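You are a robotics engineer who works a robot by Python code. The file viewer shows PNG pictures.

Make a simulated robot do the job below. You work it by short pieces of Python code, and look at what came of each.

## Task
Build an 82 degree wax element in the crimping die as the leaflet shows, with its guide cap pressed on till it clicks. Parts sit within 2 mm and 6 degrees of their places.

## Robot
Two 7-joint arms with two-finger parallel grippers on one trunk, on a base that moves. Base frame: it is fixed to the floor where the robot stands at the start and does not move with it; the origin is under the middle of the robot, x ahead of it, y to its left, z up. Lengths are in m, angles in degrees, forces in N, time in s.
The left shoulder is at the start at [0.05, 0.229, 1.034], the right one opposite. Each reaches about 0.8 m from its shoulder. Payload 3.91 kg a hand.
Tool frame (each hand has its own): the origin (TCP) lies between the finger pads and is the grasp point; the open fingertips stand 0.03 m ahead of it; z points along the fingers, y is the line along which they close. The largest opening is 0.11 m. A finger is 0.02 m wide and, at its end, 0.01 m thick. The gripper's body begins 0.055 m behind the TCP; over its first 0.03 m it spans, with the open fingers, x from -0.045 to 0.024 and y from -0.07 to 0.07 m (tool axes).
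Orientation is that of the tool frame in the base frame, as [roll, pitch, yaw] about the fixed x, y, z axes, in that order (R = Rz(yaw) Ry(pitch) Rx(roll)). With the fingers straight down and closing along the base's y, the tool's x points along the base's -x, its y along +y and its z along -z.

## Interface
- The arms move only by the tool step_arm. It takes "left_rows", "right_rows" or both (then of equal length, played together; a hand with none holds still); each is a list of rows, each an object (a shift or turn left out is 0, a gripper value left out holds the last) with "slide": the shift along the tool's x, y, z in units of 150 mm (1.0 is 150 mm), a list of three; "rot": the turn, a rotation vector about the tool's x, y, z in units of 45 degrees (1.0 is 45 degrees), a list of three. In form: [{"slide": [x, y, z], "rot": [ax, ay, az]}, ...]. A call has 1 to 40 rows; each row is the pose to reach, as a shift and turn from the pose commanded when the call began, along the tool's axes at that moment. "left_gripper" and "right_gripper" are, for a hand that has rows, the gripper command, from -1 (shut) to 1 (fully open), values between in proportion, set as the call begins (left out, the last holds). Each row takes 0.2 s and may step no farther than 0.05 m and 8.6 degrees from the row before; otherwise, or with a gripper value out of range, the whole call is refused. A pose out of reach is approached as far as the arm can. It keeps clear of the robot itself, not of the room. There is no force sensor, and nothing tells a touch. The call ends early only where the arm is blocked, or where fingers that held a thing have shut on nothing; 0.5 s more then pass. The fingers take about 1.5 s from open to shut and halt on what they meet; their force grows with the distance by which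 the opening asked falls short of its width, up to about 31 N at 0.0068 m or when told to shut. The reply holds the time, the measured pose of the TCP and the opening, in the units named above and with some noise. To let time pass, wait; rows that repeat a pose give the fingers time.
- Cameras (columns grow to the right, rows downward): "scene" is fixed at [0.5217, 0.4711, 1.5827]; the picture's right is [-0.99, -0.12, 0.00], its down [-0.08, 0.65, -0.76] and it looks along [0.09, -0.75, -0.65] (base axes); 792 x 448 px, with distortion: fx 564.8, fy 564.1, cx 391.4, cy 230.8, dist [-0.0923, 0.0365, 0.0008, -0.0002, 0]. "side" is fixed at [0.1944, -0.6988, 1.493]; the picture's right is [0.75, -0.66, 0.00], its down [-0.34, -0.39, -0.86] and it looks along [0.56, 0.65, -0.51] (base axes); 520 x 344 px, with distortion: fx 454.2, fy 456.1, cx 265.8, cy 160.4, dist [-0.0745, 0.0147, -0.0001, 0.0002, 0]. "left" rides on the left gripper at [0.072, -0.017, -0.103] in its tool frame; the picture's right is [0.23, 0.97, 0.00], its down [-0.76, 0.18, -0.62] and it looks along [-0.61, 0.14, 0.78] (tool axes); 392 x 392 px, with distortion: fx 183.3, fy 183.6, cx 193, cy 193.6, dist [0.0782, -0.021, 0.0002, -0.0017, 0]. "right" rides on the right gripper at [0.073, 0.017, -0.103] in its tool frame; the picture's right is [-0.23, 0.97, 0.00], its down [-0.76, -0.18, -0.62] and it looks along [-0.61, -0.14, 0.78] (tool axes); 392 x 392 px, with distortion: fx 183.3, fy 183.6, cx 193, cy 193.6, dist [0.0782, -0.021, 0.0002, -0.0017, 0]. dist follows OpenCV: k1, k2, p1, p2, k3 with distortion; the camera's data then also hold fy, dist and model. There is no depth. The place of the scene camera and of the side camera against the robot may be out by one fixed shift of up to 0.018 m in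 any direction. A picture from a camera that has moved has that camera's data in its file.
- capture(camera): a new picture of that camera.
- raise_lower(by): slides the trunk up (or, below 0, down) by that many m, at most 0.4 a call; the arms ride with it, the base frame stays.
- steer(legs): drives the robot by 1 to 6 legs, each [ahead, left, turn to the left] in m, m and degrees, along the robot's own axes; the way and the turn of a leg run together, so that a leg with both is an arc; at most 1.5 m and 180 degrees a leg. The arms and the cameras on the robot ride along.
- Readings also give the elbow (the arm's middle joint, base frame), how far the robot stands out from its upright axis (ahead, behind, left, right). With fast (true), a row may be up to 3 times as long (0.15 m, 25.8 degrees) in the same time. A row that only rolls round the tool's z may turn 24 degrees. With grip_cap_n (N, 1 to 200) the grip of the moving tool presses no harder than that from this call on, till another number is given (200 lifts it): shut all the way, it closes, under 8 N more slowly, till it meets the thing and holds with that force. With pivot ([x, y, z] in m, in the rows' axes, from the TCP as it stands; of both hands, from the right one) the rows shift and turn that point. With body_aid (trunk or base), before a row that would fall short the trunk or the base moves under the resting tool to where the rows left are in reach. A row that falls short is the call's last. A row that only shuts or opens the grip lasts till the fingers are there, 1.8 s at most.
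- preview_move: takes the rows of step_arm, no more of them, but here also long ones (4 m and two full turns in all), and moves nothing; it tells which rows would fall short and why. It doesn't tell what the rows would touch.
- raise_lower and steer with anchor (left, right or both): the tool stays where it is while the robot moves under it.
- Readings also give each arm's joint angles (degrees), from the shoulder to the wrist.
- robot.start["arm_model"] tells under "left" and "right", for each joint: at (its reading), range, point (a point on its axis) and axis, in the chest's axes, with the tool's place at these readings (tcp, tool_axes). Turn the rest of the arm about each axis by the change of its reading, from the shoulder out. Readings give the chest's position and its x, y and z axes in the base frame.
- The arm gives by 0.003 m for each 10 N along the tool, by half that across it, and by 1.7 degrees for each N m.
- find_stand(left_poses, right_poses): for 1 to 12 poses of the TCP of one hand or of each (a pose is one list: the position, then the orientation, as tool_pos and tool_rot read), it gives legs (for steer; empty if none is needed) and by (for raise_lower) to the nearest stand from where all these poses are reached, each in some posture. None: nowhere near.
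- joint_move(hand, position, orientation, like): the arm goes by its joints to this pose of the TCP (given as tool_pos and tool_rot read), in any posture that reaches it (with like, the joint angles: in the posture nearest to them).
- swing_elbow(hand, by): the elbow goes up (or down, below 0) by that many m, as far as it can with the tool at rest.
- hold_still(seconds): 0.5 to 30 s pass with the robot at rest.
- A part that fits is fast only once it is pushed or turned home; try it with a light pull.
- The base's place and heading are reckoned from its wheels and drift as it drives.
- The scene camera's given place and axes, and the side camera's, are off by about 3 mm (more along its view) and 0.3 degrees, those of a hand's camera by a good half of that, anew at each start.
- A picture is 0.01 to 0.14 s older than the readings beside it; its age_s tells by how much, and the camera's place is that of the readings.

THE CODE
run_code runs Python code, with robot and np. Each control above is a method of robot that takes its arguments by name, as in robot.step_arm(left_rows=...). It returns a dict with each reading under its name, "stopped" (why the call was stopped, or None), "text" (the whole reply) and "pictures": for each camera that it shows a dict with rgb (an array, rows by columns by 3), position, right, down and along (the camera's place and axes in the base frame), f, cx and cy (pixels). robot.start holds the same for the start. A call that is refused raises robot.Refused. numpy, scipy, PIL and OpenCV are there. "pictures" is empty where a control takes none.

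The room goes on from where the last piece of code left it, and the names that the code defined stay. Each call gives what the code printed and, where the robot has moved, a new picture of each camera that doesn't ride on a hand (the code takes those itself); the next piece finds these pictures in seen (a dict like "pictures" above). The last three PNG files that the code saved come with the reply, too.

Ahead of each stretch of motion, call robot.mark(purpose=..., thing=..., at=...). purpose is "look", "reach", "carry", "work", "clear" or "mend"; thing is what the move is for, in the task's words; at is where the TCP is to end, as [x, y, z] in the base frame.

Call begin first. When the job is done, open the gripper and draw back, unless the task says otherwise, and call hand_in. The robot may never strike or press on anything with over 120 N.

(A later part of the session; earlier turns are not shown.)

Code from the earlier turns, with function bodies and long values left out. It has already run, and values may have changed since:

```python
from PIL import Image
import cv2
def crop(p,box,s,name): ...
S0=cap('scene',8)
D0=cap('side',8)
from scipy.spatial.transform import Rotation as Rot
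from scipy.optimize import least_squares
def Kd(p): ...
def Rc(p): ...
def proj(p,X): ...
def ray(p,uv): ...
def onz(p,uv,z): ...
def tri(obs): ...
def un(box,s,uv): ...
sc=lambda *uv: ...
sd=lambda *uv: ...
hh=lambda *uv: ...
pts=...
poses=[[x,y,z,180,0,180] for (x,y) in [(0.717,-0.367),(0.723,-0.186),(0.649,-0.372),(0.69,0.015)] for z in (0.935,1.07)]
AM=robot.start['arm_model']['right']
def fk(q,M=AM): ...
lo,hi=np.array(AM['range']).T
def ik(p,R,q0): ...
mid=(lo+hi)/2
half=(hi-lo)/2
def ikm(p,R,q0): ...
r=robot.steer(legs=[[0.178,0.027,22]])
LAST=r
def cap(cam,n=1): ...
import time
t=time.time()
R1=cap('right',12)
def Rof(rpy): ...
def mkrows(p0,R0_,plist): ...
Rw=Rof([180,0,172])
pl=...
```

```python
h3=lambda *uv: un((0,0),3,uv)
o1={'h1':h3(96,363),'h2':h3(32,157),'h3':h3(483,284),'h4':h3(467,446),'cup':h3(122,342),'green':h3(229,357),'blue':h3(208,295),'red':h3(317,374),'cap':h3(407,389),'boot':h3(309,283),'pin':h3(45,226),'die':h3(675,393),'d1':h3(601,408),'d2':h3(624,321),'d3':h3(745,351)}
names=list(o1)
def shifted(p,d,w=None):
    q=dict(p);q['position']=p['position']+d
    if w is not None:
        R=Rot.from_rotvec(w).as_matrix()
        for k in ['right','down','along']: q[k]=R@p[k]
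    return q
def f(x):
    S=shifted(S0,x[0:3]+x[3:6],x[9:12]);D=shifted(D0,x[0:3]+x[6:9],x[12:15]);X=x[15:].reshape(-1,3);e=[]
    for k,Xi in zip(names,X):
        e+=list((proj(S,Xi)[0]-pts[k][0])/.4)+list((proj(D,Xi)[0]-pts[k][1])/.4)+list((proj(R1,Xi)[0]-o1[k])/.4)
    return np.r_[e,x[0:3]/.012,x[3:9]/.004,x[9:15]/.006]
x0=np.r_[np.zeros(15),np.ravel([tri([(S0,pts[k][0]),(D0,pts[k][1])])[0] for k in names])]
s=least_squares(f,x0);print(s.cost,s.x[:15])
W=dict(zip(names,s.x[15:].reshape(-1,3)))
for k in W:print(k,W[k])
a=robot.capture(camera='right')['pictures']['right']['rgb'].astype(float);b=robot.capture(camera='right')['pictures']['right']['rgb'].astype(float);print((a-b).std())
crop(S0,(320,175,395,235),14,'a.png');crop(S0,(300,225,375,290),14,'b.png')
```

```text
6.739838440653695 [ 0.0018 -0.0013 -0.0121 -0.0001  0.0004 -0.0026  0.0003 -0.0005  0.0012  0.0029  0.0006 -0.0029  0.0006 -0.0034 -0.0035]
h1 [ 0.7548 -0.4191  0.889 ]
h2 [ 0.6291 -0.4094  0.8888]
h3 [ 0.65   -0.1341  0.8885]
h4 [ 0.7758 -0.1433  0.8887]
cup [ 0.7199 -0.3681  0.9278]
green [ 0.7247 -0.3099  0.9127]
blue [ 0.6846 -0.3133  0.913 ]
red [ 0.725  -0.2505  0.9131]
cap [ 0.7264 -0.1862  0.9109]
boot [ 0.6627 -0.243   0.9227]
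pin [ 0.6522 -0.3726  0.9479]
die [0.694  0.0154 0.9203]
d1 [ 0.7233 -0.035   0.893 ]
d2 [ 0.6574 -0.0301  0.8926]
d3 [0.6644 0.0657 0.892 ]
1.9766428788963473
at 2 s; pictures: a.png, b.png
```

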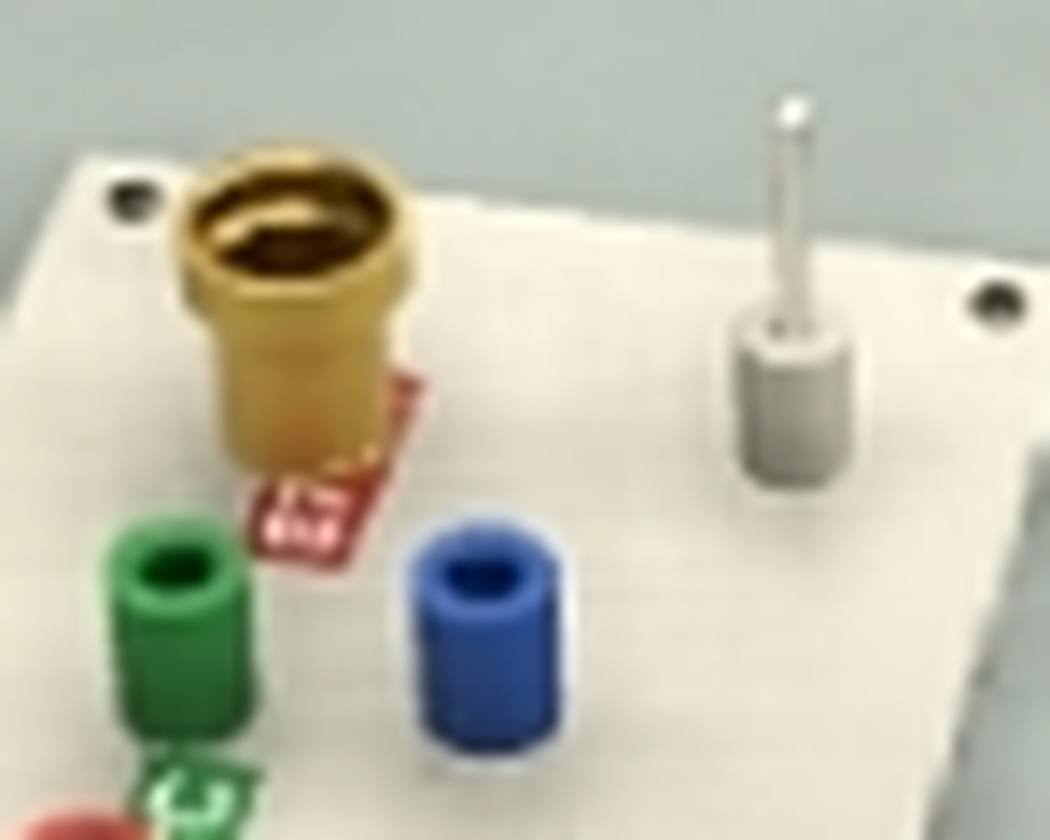

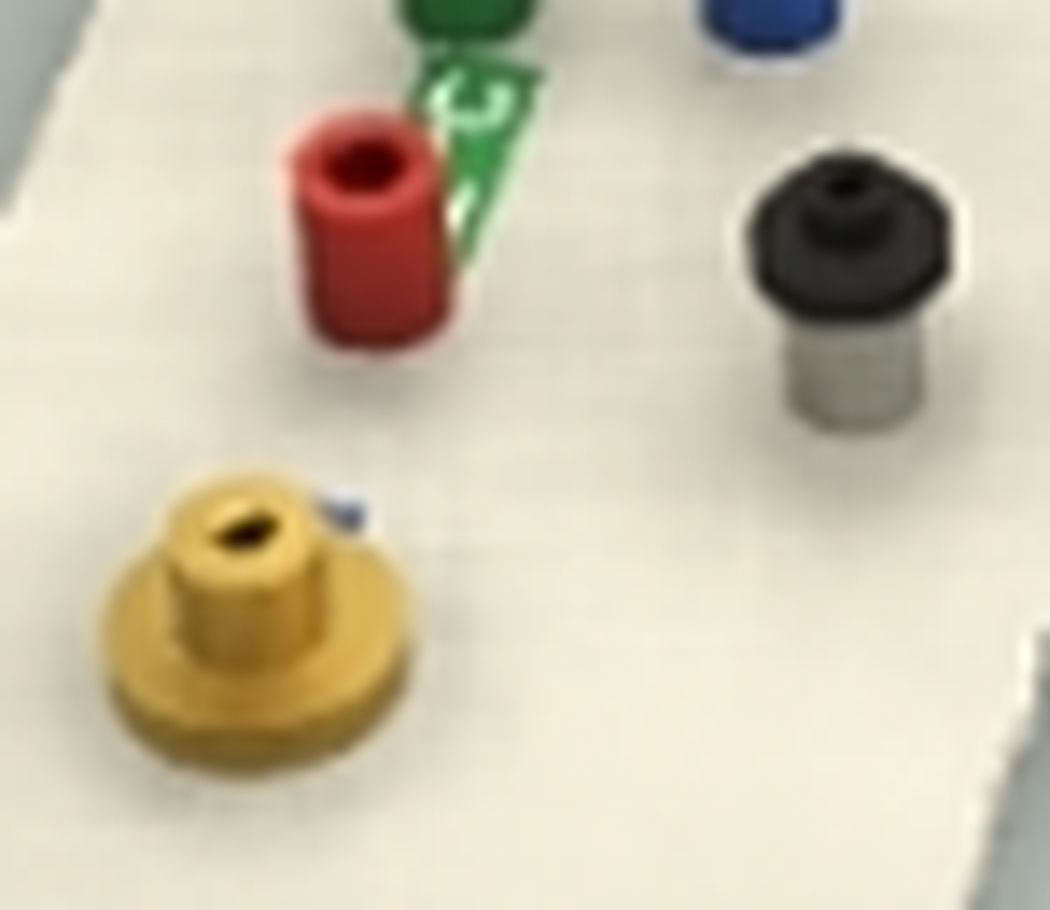

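```python
SC=shifted(S0,s.x[0:3]+s.x[3:6],s.x[9:12]);DC=shifted(D0,s.x[0:3]+s.x[6:9],s.x[12:15])
p0=robot.start['pictures']['right']
Rt0=Rot.from_matrix(np.array(AM['tool_axes']).T).as_matrix()
MR=Rc(p0)@Rt0; Mt=np.array([0.0731,0.0174,-0.1027])
def tcp(p):
    R=Rc(p).T@MR; return p['position']-R@Mt,R
def rpy(R): return Rot.from_matrix(R).as_euler('xyz',degrees=True)
CMD=list(tcp(R1)); print(CMD[0],rpy(CMD[1]))
LOG=[]
def gv(w): return float(np.clip(w/0.11*2-1,-1,1))
def path(way,rad=0.04):
    way=[np.array(w,float) for w in way];out=[way[0]]
    for a,b,c in zip(way,way[1:],way[2:]):
        la,lc=np.linalg.norm(a-b),np.linalg.norm(c-b)
        A=b+(a-b)/la*min(rad,la*.5);C=b+(c-b)/lc*min(rad*1.5,lc*.5)
        out+=[(1-t)**2*A+2*t*(1-t)*b+t*t*C for t in np.linspace(0,1,12)]
    out.append(way[-1]);return np.array(out)
def go(way,R=None,v=0.17,grip=None,capn=None,n=None,pic=4,rad=0.04,**kw):
    global LAST
    if np.ndim(way)==1: way=[way]
    R=CMD[1] if R is None else R
    Pp=path([CMD[0]]+list(way),rad);sL=np.r_[0,np.cumsum(np.linalg.norm(np.diff(Pp,axis=0),axis=1))]
    w=Rot.from_matrix(CMD[1].T@R).as_rotvec()
    if n is None: n=int(max(1,np.ceil(sL[-1]*1.3/(v*.2)),np.ceil(np.degrees(np.linalg.norm(w))*1.3/7.5)))
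    t=np.arange(1,n+1)/n;u=0.4*t+0.6*(3*t*t-2*t**3)
    pl=[(np.array([np.interp(a*sL[-1],sL,Pp[:,i]) for i in range(3)]),CMD[1]@Rot.from_rotvec(w*a).as_matrix()) for a in u]
    if grip is not None: kw['right_gripper']=gv(grip)
    if capn is not None: kw['grip_cap_n']=capn
    rows=[{k:[float(x) for x in val] for k,val in rw.items()} for rw in mkrows(CMD[0],CMD[1],pl)]
    r=robot.step_arm(right_rows=rows,**kw);LAST=r
    CMD[0]=Pp[-1].copy();CMD[1]=R
    p=cap('right',pic);a,b=tcp(p);p['tcp']=a;p['R']=b;p['gap']=r['right_finger_gap']
    LOG.append((CMD[0].copy(),R,{k:x for k,x in r.items() if k!='pictures'},p))
    print('#%d t'%(len(LOG)-1),r['time'],'stopped',r['stopped'],'cmd',CMD[0],'cam-tcp',a,'err mm',((a-CMD[0])*1000).round(1),'rot err',Rot.from_matrix(b@R.T).as_rotvec(degrees=True).round(2),'\n   read',r['right_tool_pos'],r['right_tool_rot'],'gap',r['right_finger_gap'],'q',r['right_joint angles'],'chest',r['chest position'],r['robot x, y, heading'])
    if r['stopped']: print(r['text'])
    return p
robot.mark(purpose="reach",thing="brass cup of the wax element",at=[0.720,-0.368,0.948])
R2=go([[0.715,-0.35,1.07],[0.7199,-0.3681,0.985]],Rw,grip=0.05,v=0.2,rad=0.08,pic=8)
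crop(R2,(0,0,392,260),3,'a.png')
```

```text
[ 0.6308 -0.0681  1.2345] [ 179.9977   -0.0513 -158.1698]
#0 t 5.6 stopped None cmd [ 0.7199 -0.3681  0.985 ] cam-tcp [ 0.7201 -0.3683  0.9847] err mm [ 0.2 -0.2 -0.3] rot err [0.09 0.07 0.01] 
   read [0.7204, -0.3669, 0.9835] [180.0, 0.0, 172.2] gap 0.0497 q [-1.3, 101.3, 13.3, 77.4, -81.2, 103.9, -160.2] chest [0.1677, 0.0604, 1.0349] [0.163, 0.058, 21.6]
at 6 s; pictures: scene, side, a.png
```

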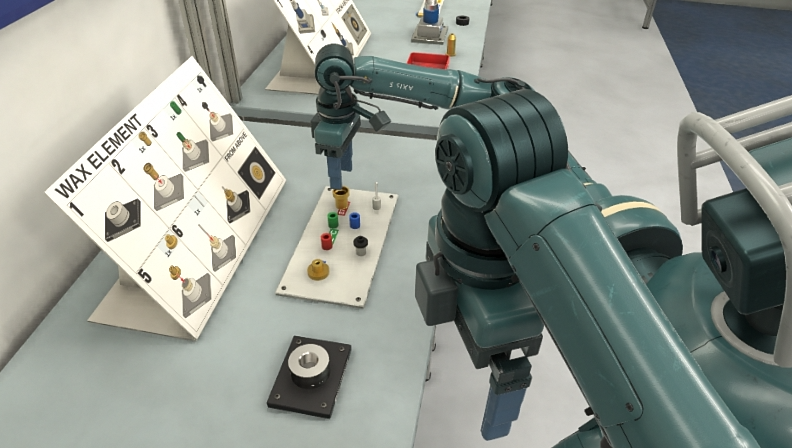

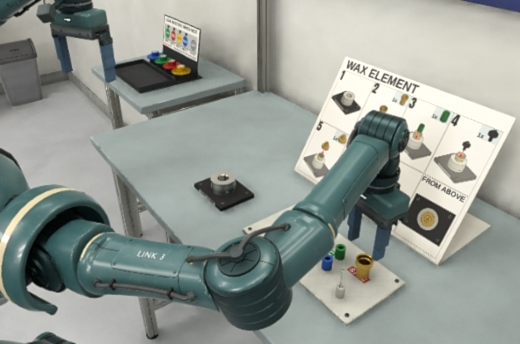

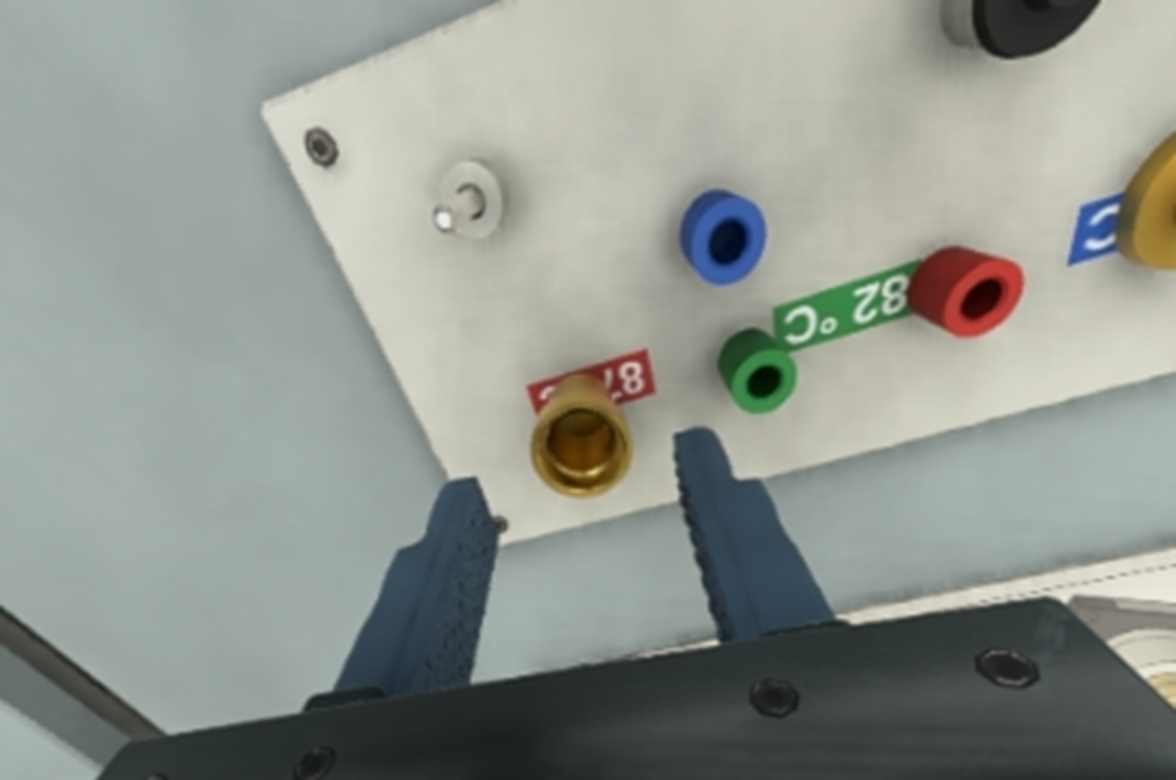

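```python
from scipy.ndimage import map_coordinates,gaussian_filter
def circ(c,r,n=72,R=np.eye(3)):
    a=np.linspace(0,2*np.pi,n+1);return np.array(c)+np.c_[r*np.cos(a),r*np.sin(a),0*a]@R.T
def view(p,cen,hw,s,curves=(),name=None,gam=1.0,hh_=None):
    c=proj(p,cen)[0] if len(cen)==3 else np.array(cen);hh_=hh_ or hw
    x0,y0=int(round(c[0]-hw)),int(round(c[1]-hh_))
    src=((p['rgb']/255.)**gam*255).astype(np.uint8)
    im=np.array(Image.fromarray(src).crop((x0,y0,x0+2*hw,y0+2*hh_)).resize((2*hw*s,2*hh_*s),Image.BICUBIC))
    cols=[(255,0,0),(0,255,255),(255,0,255),(0,255,0),(255,255,0),(0,0,255)]
    for i,X in enumerate(curves):
        uv=(proj(p,X)-[x0,y0]+.5)*s-.5
        if len(uv)==1: cv2.drawMarker(im,tuple(int(round(t)) for t in uv[0]),cols[i%6],cv2.MARKER_CROSS,12,1)
        else: cv2.polylines(im,[np.round(uv*16).astype(np.int32)],False,cols[i%6],1,cv2.LINE_AA,4)
    if name: Image.fromarray(im).save(name);print(name,'origin',(x0,y0),'scale',s)
    return im
def save(ims,name):
    h=max(i.shape[0] for i in ims);Image.fromarray(np.hstack([np.pad(i,((0,h-i.shape[0]),(0,4),(0,0))) for i in ims])).save(name)
def fingers(p,gap=None):
    g=(gap or p['gap'])/2;out=[]
    for sg in(-1,1):
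        L=np.array([[-.01,g,0],[-.01,g,.03],[.01,g,.03],[.01,g,0],[.01,g,.03],[.01,g+.01,.03],[.01,g+.01,0.01]])*[1,sg,1]
        out.append(p['tcp']+L@p['R'].T)
    return out
o2={'h2':h3(321,146),'h1':h3(499,524),'cup':h3(581,449),'green':h3(764,381),'blue':h3(729,242),'red':h3(982,296),'pin':h3(445,219)}
for k in o2: print(k,proj(R2,W[k])[0]-o2[k],*tri([(R1,o1[k]),(R2,o2[k])]))
view(R2,(195,160),70,8,fingers(R2)+[circ(W['cup'],0.0155)],'a.png',hh_=50)
S2=cap('scene',6);D2=cap('side',6)
def fix(p,ref):
    q=dict(p)
    for k in['position','right','down','along']:q[k]=ref[k]
    return q
S2=fix(S2,SC);D2=fix(D2,DC)
save([view(S2,W['cup']+[0,0,.02],30,10,fingers(R2)+[circ(W['cup'],0.0155)],hh_=40),view(D2,W['cup']+[0,0,.02],30,10,fingers(R2)+[circ(W['cup'],0.0155)],hh_=40)],'b.png')
```

```text
h2 [-1.0453 -0.3348] [ 0.6294 -0.4086  0.8896] [array([0.2, 0.2]), array([-0.4, -0.2])]
h1 [-1.1173 -0.5027] [ 0.7533 -0.4163  0.8937] [array([-0. ,  0.1]), array([-0. , -0.2])]
cup [-0.8698  0.3141] [ 0.7192 -0.3669  0.9296] [array([-0. , -0.1]), array([0. , 0.1])]
green [-1.7536 -1.1081] [ 0.7243 -0.3089  0.9145] [array([-0. ,  0.6]), array([-0.2, -1.3])]
blue [-2.2205 -1.4174] [ 0.6848 -0.3122  0.9142] [array([0.2, 0.6]), array([-0.5, -1.5])]
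red [-1.4807  0.1294] [ 0.7249 -0.2498  0.9139] [array([-0.,  0.]), array([-0. , -0.1])]
pin [-1.978  -2.6973] [ 0.653  -0.3724  0.9483] [array([0.4, 0.5]), array([-1. , -1.1])]
a.png origin (125, 110) scale 8
at 6 s; pictures: a.png, b.png
```

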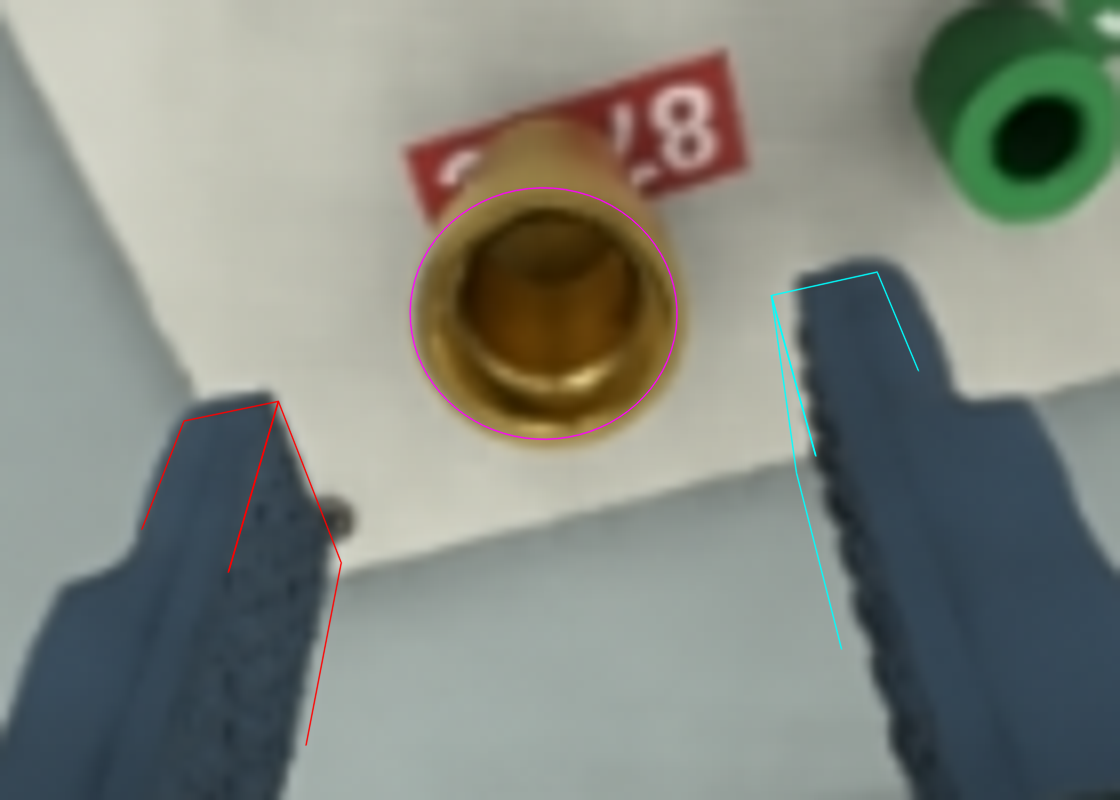

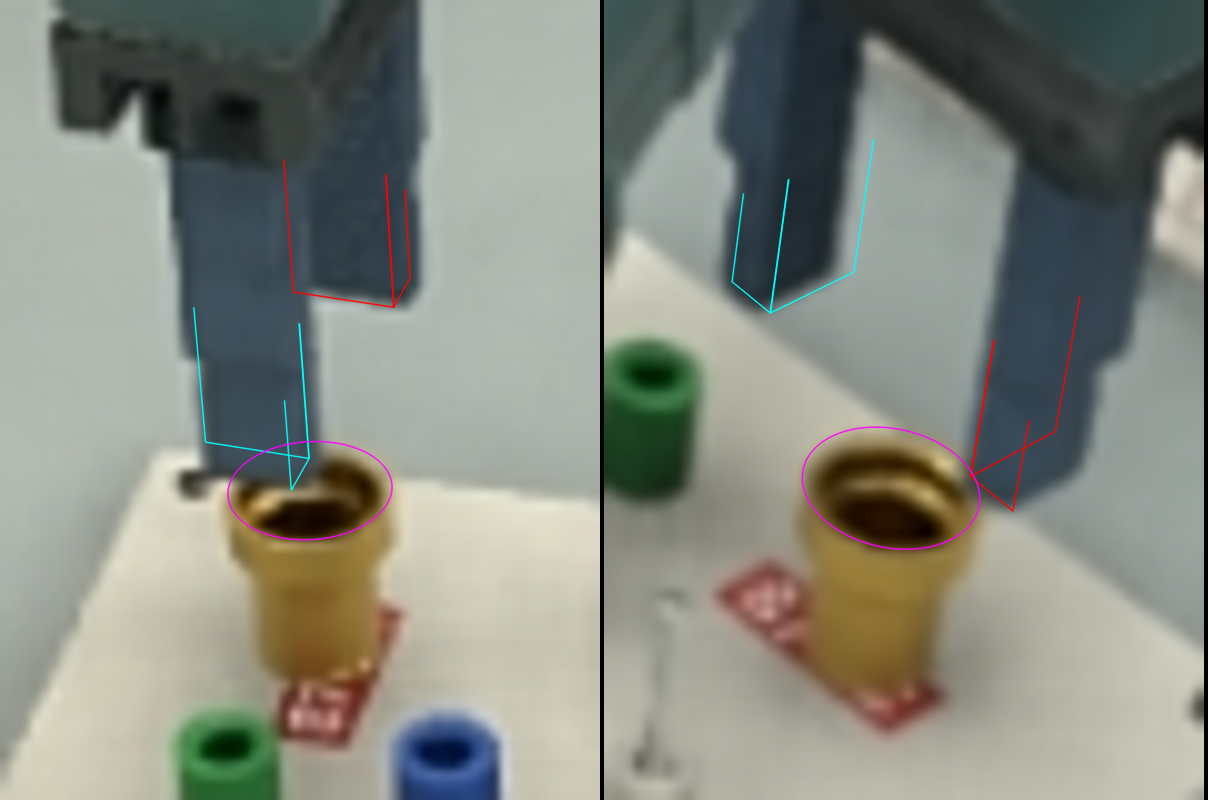

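```python
def samp(p,X,sig=0.0):
    uv=proj(p,X.reshape(-1,3));im=p.get('f32',p['rgb'].astype(np.float32))
    return np.stack([map_coordinates(im[...,c],[uv[:,1],uv[:,0]],order=3,mode='nearest') for c in range(3)],-1).reshape(X.shape)
def cfit(p,c,r,w=0.002,sign=0,arcs=((0,360),),wt=(1,1,1),fixr=False,it=3):
    c=np.array(c,float);a=np.radians(np.concatenate([np.arange(u,v,5.) for u,v in arcs]));d=np.c_[np.cos(a),np.sin(a),0*a]
    for k in range(it):
        ww=w if k==0 else w*.75
        t=np.linspace(-ww,ww,41);I=samp(p,c+d[:,None]*(r+t)[None,:,None]);G=np.gradient(I,axis=1)
        g=np.linalg.norm(G,axis=2) if sign==0 else sign*(G@np.array(wt,float))
        j=g.argmax(1);m=g.max(1);gw=np.clip(g-0.6*m[:,None],0,None)*(np.abs(np.arange(41)[None]-j[:,None])<12)+1e-12
        E=c+d*(r+(gw*t).sum(1)/gw.sum(1))[:,None];ok=(j>0)&(j<40)&(m>0.3*np.median(m))
        fs=least_squares(lambda x:(np.linalg.norm(E[ok,:2]-x[:2],axis=1)-(r if fixr else x[2]))*1000,[c[0],c[1],r],loss='soft_l1',f_scale=0.2)
        c[:2]=fs.x[:2];r=r if fixr else fs.x[2]
    return c,r,np.sqrt(np.mean(fs.fun**2)),ok.mean()
def ortho(p,c,hw=0.025,n=400):
    t=np.linspace(-hw,hw,n);X=np.array(c)+np.stack([-t[:,None]+0*t[None],-t[None]+0*t[:,None],np.zeros((n,n))],-1)
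    return np.clip(samp(p,X),0,255).astype(np.uint8)
FEAT={'h1':(0.0036,1),'h2':(0.0036,1),'h3':(0.0036,1),'h4':(0.0036,1),'green':(0.0045,1),'blue':(0.0045,1),'red':(0.0045,1),'die':(0.026,-1)}
OBS={}
def meas(nm,p,keys,init={}):
    for k in keys:
        c=onz(p,init[k],W[k][2]) if k in init else W[k]
        c,r,e,ok=cfit(p,c,FEAT[k][0],0.003 if k=='die' else 0.0025,FEAT[k][1]);OBS[nm,k]=proj(p,c)[0];print(nm,k,c,round(r*1000,2),round(e,2),round(ok,2))
meas('S',SC,FEAT);meas('D',DC,[k for k in FEAT if k!='die']);meas('R1',R1,FEAT);meas('R2',R2,['h2','green','blue','red'],o2)
VIEWS={'R1':R1,'R2':R2}
def mount(p,w):
    return shifted(p,np.zeros(3),tcp(p)[1]@w)
def bundle(show=True):
    ks=sorted({k for _,k in OBS});vs=list(VIEWS);n0=18+6*len(vs)
    def cams(x):
        C={'S':shifted(S0,x[0:3]+x[3:6],x[9:12]),'D':shifted(D0,x[0:3]+x[6:9],x[12:15])}
        for i,v in enumerate(vs): C[v]=shifted(mount(VIEWS[v],x[15:18]),x[18+6*i:21+6*i],x[21+6*i:24+6*i])
        return C
    def f(x):
        C=cams(x);X=dict(zip(ks,x[n0:].reshape(-1,3)))
        e=[(proj(C[v],X[k])[0]-uv)/.2 for (v,k),uv in OBS.items()]
        hz=np.array([X[k][2] for k in ['h1','h2','h3','h4']]);pz=np.array([X[k][2] for k in ['green','blue','red']])
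        return np.r_[np.ravel(e),x[0:3]/.012,x[3:9]/.004,x[9:15]/.006,x[15:18]/.003,x[18:n0]/np.tile([.0002]*3+[.0005]*3,len(vs)),(hz-hz.mean())/.0002,(pz-pz.mean())/.0001]
    b=least_squares(f,np.r_[np.zeros(n0),np.ravel([W[k] for k in ks])],x_scale=.001)
    X=dict(zip(ks,b.x[n0:].reshape(-1,3)));sdv=np.sqrt(np.diag(np.linalg.inv(b.jac.T@b.jac)))
    if show:
        print('cost',b.cost,'mount',np.degrees(b.x[15:18]),np.degrees(sdv[15:18]),b.x[:15]);print(b.x[18:n0].reshape(-1,6)*1000)
        for i,k in enumerate(ks):print(k,X[k],sdv[n0+3*i:n0+3*i+3]*1000)
        print({k:(b.fun[2*i:2*i+2]*.2).round(2).tolist() for i,k in enumerate(OBS) if np.abs(b.fun[2*i:2*i+2]).max()>1.5})
    return b.x,cams(b.x),X
bx_,CAM,X=bundle()
```

```text
S h1 [ 0.755  -0.4185  0.889 ] 4.2 0.51 1.0
S h2 [ 0.6291 -0.4091  0.8888] 4.04 0.51 0.93
S h3 [ 0.6495 -0.1334  0.8885] 4.43 0.33 1.0
S h4 [ 0.7755 -0.143   0.8887] 4.19 0.35 1.0
S green [ 0.7251 -0.3091  0.9127] 4.9 0.21 1.0
S blue [ 0.6849 -0.3115  0.913 ] 4.87 0.36 1.0
S red [ 0.7249 -0.2495  0.9131] 5.21 0.25 0.96
S die [0.6941 0.0157 0.9203] 28.3 0.16 1.0
D h1 [ 0.7542 -0.4194  0.889 ] 4.06 0.42 1.0
D h2 [ 0.6289 -0.4095  0.8888] 3.98 0.31 1.0
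D h3 [ 0.6498 -0.1344  0.8885] 4.16 0.34 1.0
D h4 [ 0.7749 -0.1438  0.8887] 4.0 0.19 1.0
D green [ 0.7244 -0.3102  0.9127] 4.47 0.37 0.93
D blue [ 0.6841 -0.3139  0.913 ] 4.57 0.33 1.0
D red [ 0.7244 -0.2513  0.9131] 4.76 0.12 0.57
R1 h1 [ 0.7553 -0.4197  0.889 ] 3.63 0.38 1.0
R1 h2 [ 0.6293 -0.4096  0.8888] 4.22 0.25 1.0
R1 h3 [ 0.6508 -0.1348  0.8885] 3.58 0.32 1.0
R1 h4 [ 0.7763 -0.1438  0.8887] 3.42 0.23 1.0
R1 green [ 0.7253 -0.3102  0.9127] 4.92 0.36 1.0
R1 blue [ 0.6849 -0.3133  0.913 ] 4.68 0.15 1.0
R1 red [ 0.7247 -0.2509  0.9131] 4.74 0.29 1.0
R1 die [0.6953 0.0155 0.9203] 28.63 0.25 1.0
R2 h2 [ 0.6297 -0.409   0.8888] 4.2 0.13 1.0
R2 green [ 0.7264 -0.3088  0.9127] 5.04 0.14 1.0
R2 blue [ 0.686  -0.3122  0.913 ] 5.05 0.08 1.0
R2 red [ 0.7261 -0.2497  0.9131] 5.0 0.1 1.0
cost 5.59852592728232 mount [ 0.033   0.0017 -0.1471] [0.0643 0.1048 0.1093] [ 0.0041 -0.0028 -0.0122 -0.0003 -0.0022 -0.0027  0.0008  0.0019  0.0013  0.0036  0.0026 -0.0021  0.0009 -0.0037 -0.0017]
[[ 0.0193  0.0218  0.0202 -0.0001 -0.0192  0.0885]
 [-0.0205 -0.021  -0.0168 -0.0061  0.0197 -0.0171]]
blue [ 0.6855 -0.3125  0.9144] [0.4727 0.3954 0.5248]
die [0.6941 0.015  0.9234] [1.008  0.6709 1.0737]
green [ 0.7255 -0.3091  0.9144] [0.5369 0.4431 0.5244]
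h1 [ 0.7554 -0.418   0.8908] [0.6118 0.6469 0.6498]
h2 [ 0.63   -0.4085  0.8908] [0.4152 0.4177 0.6322]
h3 [ 0.6503 -0.1343  0.8908] [0.7444 0.5274 0.6464]
h4 [ 0.7754 -0.1433  0.8908] [0.8693 0.633  0.652 ]
red [ 0.7253 -0.2503  0.9144] [0.5827 0.5089 0.5152]
{}
at 6 s; pictures: none, as the robot has not moved
```

```python
W.update(X);SC=CAM['S'];DC=CAM['D'];MW=bx_[15:18];r2=CAM['R2'];r1=CAM['R1']
for k in ['cup','cap','boot','pin','d1','d2','d3']:
    ob=[(SC,pts[k][0]),(DC,pts[k][1]),(r1,o1[k])]+([(r2,o2[k])] if k in o2 else [])
    W[k],e=tri(ob);print(k,W[k],e)
def rev(xy,prof,R=np.eye(3),z0=0): return [circ(np.array([xy[0],xy[1],z0])+R@[0,0,z],r,R=R) for r,z in prof]
cupm=[(0.0165,0.9297),(0.0165,0.921),(0.012,0.8895),(0.014,0.9297)]
pel=[(0.0095,0.9144),(0.0095,0.8895)]
cv_=rev(W['cup'],cupm)+rev(W['green'],pel)
save([view(SC,W['cup']+[0,0.02,-.02],18,14,cv_,hh_=27),view(r2,W['cup']+[0,0.025,-.01],55,7,cv_,hh_=40)],'a.png')
diem=[(0.0283,0.9234),(0.0135,0.9234),(0.0283,0.895)]
save([view(SC,W['die']+[0,0,-.015],30,12,rev(W['die'],diem),gam=.6),view(DC,W['die']+[0,0,-.015],20,14,rev(W['die'],diem),gam=.6)],'b.png')
# leaflet rectified
cs=np.float32([un((30,40),4,u) for u in [(60,607),(648,65),(1023,560),(668,1195)]]);cd=np.float32([un((280,45),5,u) for u in [(330,58),(1180,363),(795,1098),(70,622)]])
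dst=np.float32([[0,0],[1400,0],[1400,950],[0,950]])
ims=[cv2.warpPerspective(p['rgb'],cv2.getPerspectiveTransform(c,dst),(1400,950),flags=cv2.INTER_CUBIC) for p,c in[(S0,cs),(D0,cd)]]
Image.fromarray(ims[0]).save('c.png')
```

```text
cup [ 0.72   -0.367   0.9298] [array([0. , 0.1]), array([-0.3,  0.2]), array([-0.2, -0.2]), array([0.2, 1. ])]
cap [ 0.7263 -0.1858  0.9134] [array([0.1, 0. ]), array([-0.3,  0.2]), array([-0.1,  0.3])]
boot [ 0.663  -0.2425  0.9249] [array([-0. ,  0.4]), array([-0.5,  0. ]), array([-0.6,  0.3])]
pin [ 0.6532 -0.3718  0.9497] [array([-0.2, -0.1]), array([0. , 0.1]), array([0.1, 0.2]), array([-0.3, -1.2])]
d1 [ 0.7228 -0.0355  0.8958] [array([0.3, 0.2]), array([ 0.1, -0.1]), array([-0. ,  0.1])]
d2 [ 0.6573 -0.0306  0.8954] [array([0.3, 0.2]), array([-0.2, -0.1]), array([-0.3,  0.3])]
d3 [0.6641 0.0647 0.8949] [array([0.3, 0.3]), array([-0.1, -0.1]), array([-0.3,  0.2])]
at 6 s; pictures: a.png, b.png, c.png
```

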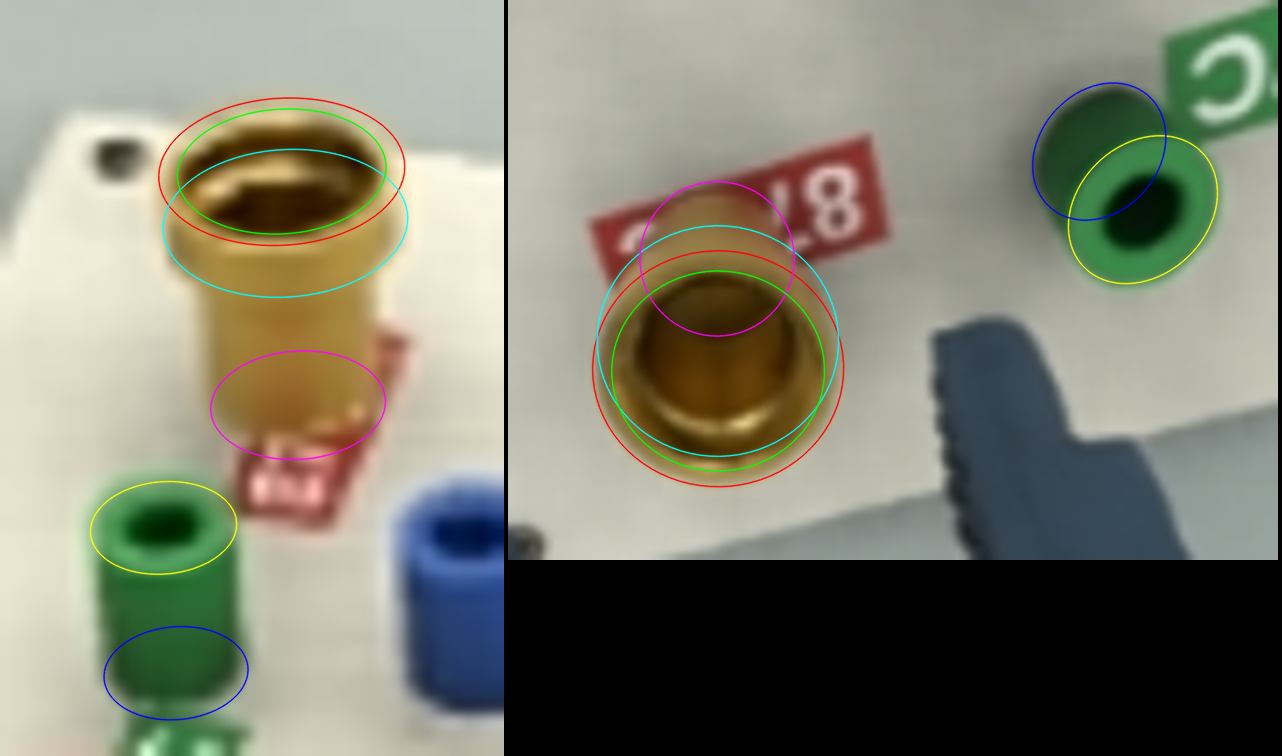

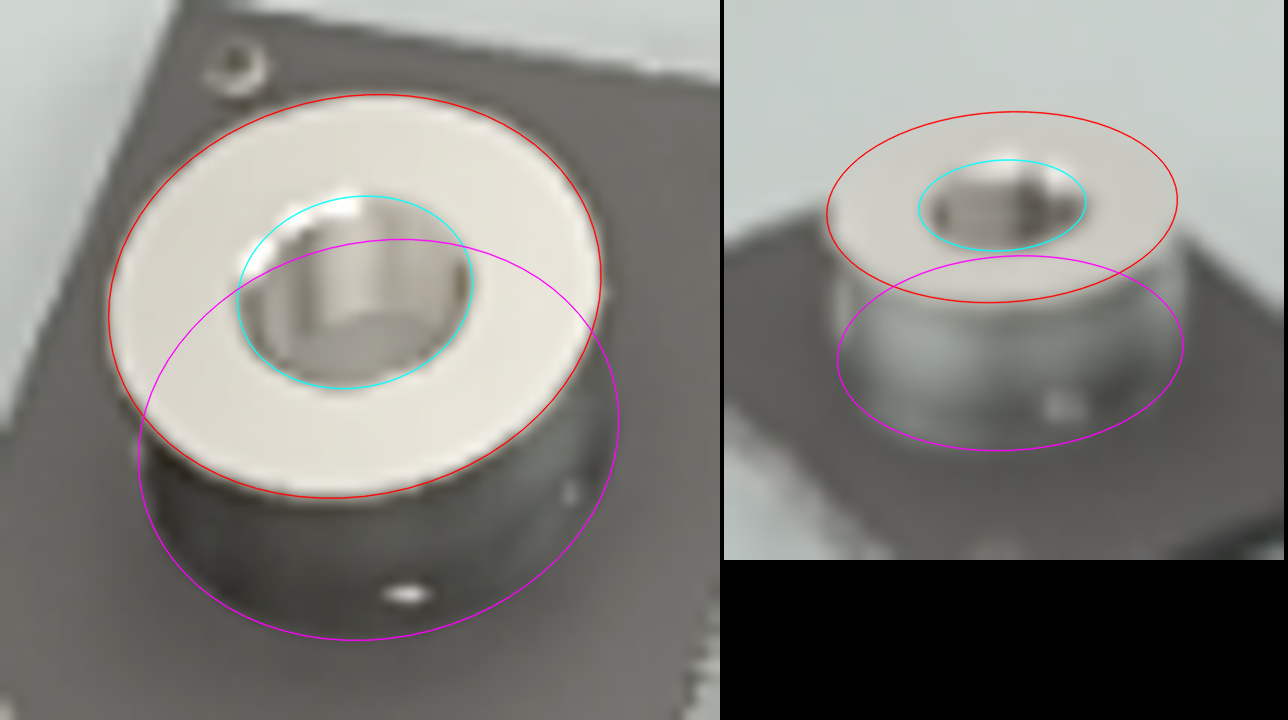

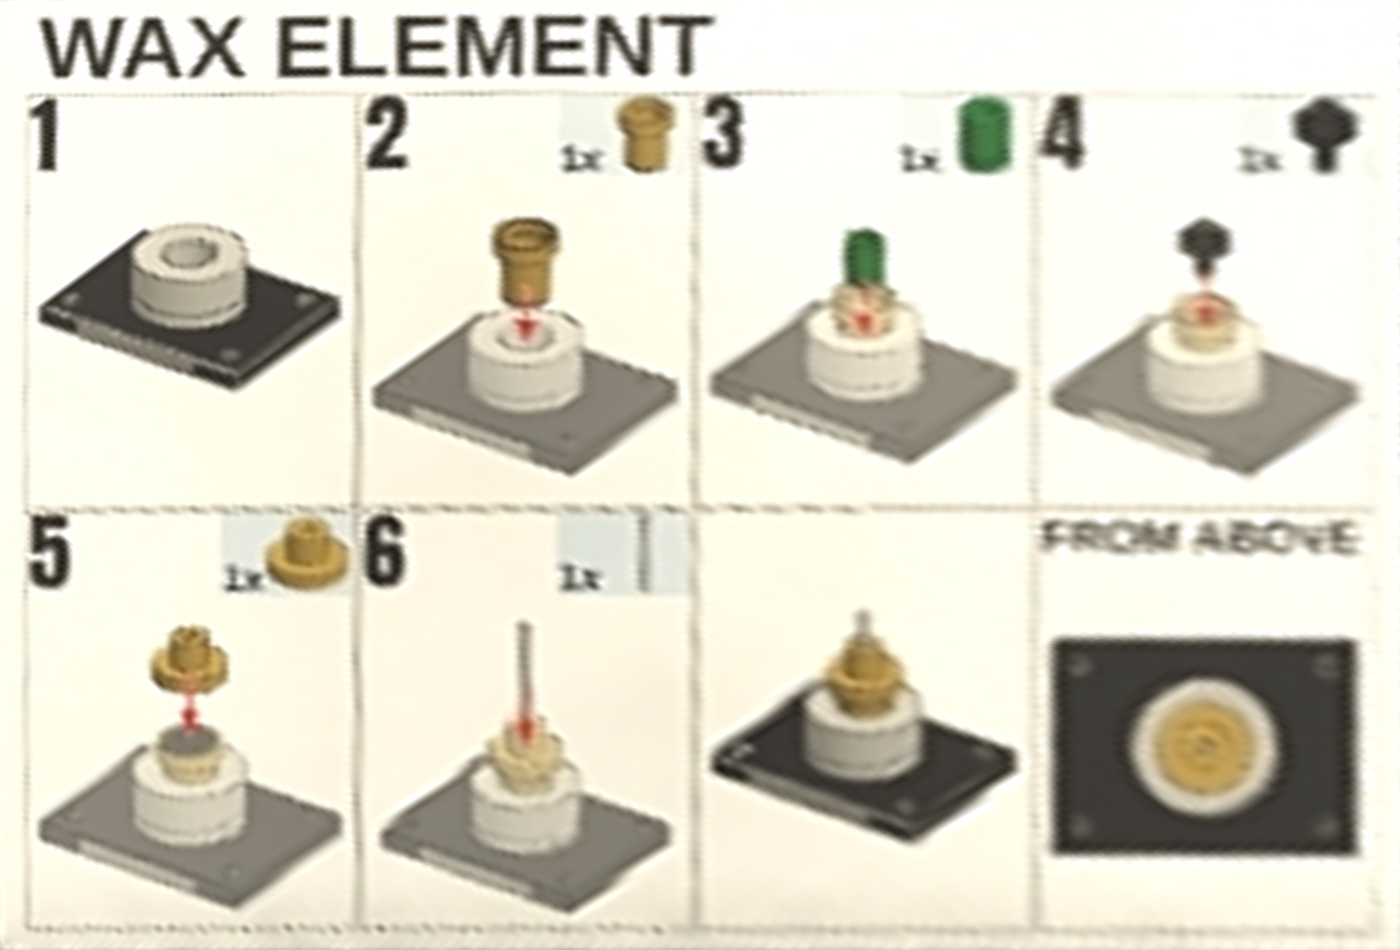

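```python
print(cfit(r2,[0.72,-0.367,0.929],0.016,0.0012,1,arcs=((-100,85),),wt=(-1,0,1)))
robot.mark(purpose="reach",thing="brass cup",at=[0.7202,-0.3676,0.9485])
R3=go([0.7201,-0.3675,0.9488],v=0.08,pic=8)
r3=mount(R3,MW)
print(cfit(r3,[0.72,-0.367,0.929],0.016,0.0012,1,arcs=((-60,50),),wt=(-1,0,1)))
cupm=[(0.016,0.929),(0.016,0.921),(0.0115,0.8905),(0.0138,0.929)]
view(r3,(195,160),70,8,fingers(R3)+rev(W['cup'],cupm),'a.png',hh_=50)
meas('R3',R3,['h2','green','blue','red']);VIEWS['R3']=R3
bx_,CAM,X=bundle()
```

```text
(array([ 0.7205, -0.3673,  0.929 ]), np.float64(0.01550646217656697), np.float64(0.06522909995047765), np.float64(1.0))
#1 t 6.6 stopped None cmd [ 0.7201 -0.3675  0.9488] cam-tcp [ 0.719  -0.3671  0.9481] err mm [-1.1  0.4 -0.7] rot err [0.14 0.14 0.02] 
   read [0.7196, -0.3674, 0.9465] [180.0, -0.1, 172.2] gap 0.0497 q [3.2, 94.9, 9.9, 80.6, -87.1, 103.7, -159.0] chest [0.1678, 0.0604, 1.0349] [0.163, 0.058, 21.6]
(array([ 0.7202, -0.366 ,  0.929 ]), np.float64(0.015996314220379386), np.float64(0.05970496180484607), np.float64(1.0))
a.png origin (125, 110) scale 8
R3 h2 [ 0.6297 -0.4073  0.8908] 4.25 0.14 1.0
R3 green [ 0.7259 -0.3078  0.9144] 5.03 0.46 1.0
R3 blue [ 0.6858 -0.3112  0.9144] 5.04 0.15 1.0
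R3 red [ 0.7259 -0.2488  0.9144] 4.93 0.08 0.99
cost 13.805413555457694 mount [ 0.0028  0.0018 -0.1817] [0.0568 0.0985 0.1084] [ 0.0046 -0.0026 -0.0127 -0.0008 -0.0032 -0.0027  0.0013  0.0029  0.0013  0.0036  0.0028 -0.0017  0.0011 -0.0038 -0.0012]
[[ 0.0429  0.0073  0.0315 -0.047  -0.0989  0.0886]
 [-0.0626  0.4359  0.1522  0.5569  0.0182  0.0579]
 [ 0.0184 -0.4425 -0.1802 -0.4682  0.0453 -0.0577]]
blue [ 0.6854 -0.3118  0.9151] [0.3727 0.3021 0.4047]
die [0.6938 0.0151 0.9241] [0.957  0.5917 1.0251]
green [ 0.7253 -0.3084  0.9151] [0.4378 0.3511 0.4035]
h1 [ 0.7552 -0.4171  0.8916] [0.5203 0.5762 0.5373]
h2 [ 0.6301 -0.4076  0.8915] [0.3094 0.3247 0.5152]
h3 [ 0.6502 -0.134   0.8915] [0.6844 0.4681 0.5348]
h4 [ 0.7751 -0.1429  0.8916] [0.7908 0.5742 0.5414]
red [ 0.7251 -0.2497  0.9151] [0.4922 0.4291 0.3929]
{}
at 7 s; pictures: scene, side, a.png
```

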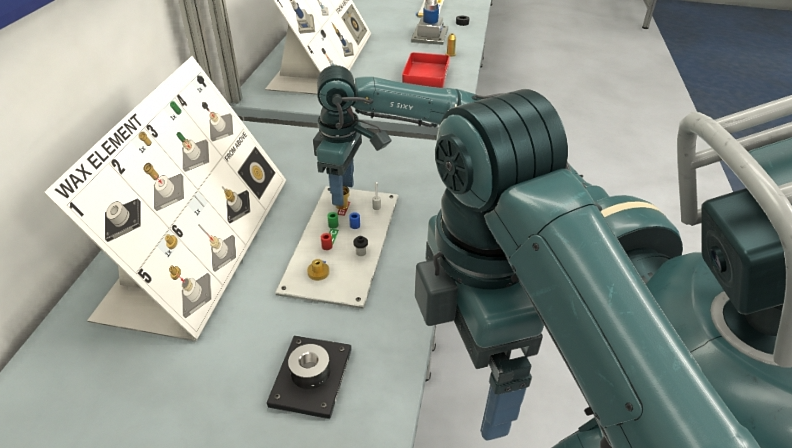

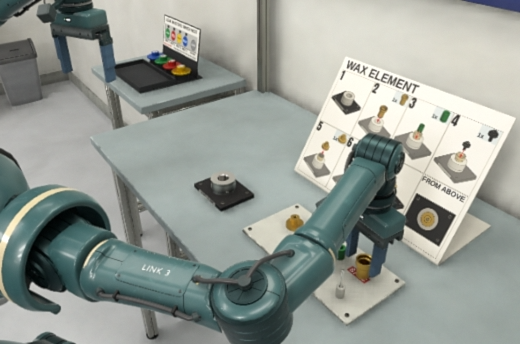

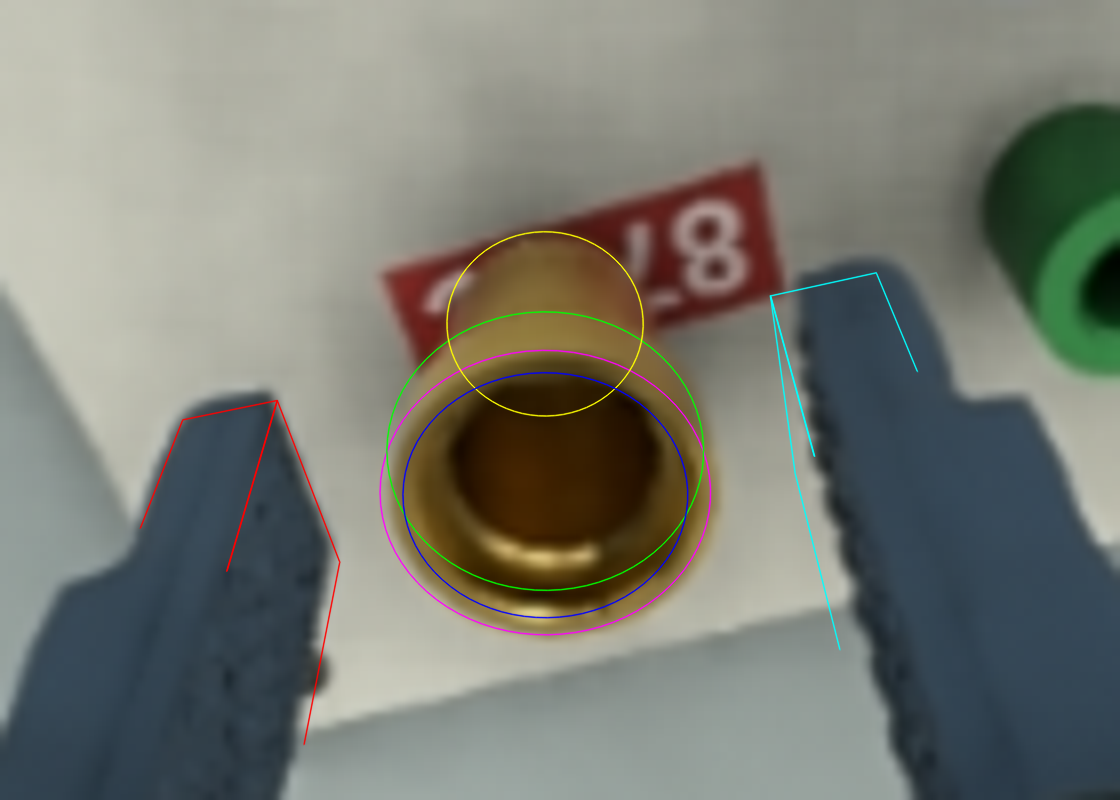

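```python
R4=go(CMD[0],grip=0,capn=18,n=1,pic=8)
r4=mount(R4,MW)
print(cfit(r4,[0.72,-0.3665,0.929],0.016,0.0015,1,arcs=((-40,30),),wt=(-1,0,1)))
view(r4,(195,160),70,8,fingers(R4)+rev(W['cup'],cupm),'a.png',hh_=50)
meas('R4',R4,['h2','green','blue','red']);VIEWS['R4']=R4
for k in ['h2','blue','red']:print(OBS['R4',k]-OBS['R3',k])
S4=fix(cap('scene',6),SC);D4=fix(cap('side',6),DC)
save([view(S4,W['cup'],30,10,fingers(R4),hh_=30),view(D4,W['cup'],30,10,fingers(R4),hh_=30)],'b.png')
```

```text
#2 t 7.8 stopped None cmd [ 0.7201 -0.3675  0.9488] cam-tcp [ 0.7192 -0.3671  0.9495] err mm [-0.9  0.4  0.7] rot err [ 0.19  0.06 -0.07] 
   read [0.7193, -0.3674, 0.948] [180.0, -0.1, 172.2] gap 0.0313 q [3.1, 95.1, 10.0, 80.6, -86.9, 103.7, -159.0] chest [0.1677, 0.0605, 1.0349] [0.163, 0.058, 21.6]
(array([ 0.721 , -0.3654,  0.929 ]), np.float64(0.015843709369951848), np.float64(0.11088338668535389), np.float64(1.0))
a.png origin (125, 110) scale 8
R4 h2 [ 0.63   -0.4073  0.8908] 4.25 0.14 1.0
R4 green [ 0.7266 -0.3079  0.9144] 4.98 0.18 1.0
R4 blue [ 0.6863 -0.3111  0.9144] 5.01 0.13 1.0
R4 red [ 0.7267 -0.2485  0.9144] 4.97 0.07 1.0
[0.6844 0.0859]
[-0.482 -0.107]
[-1.147  -0.3034]
at 8 s; pictures: scene, side, a.png, b.png
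```

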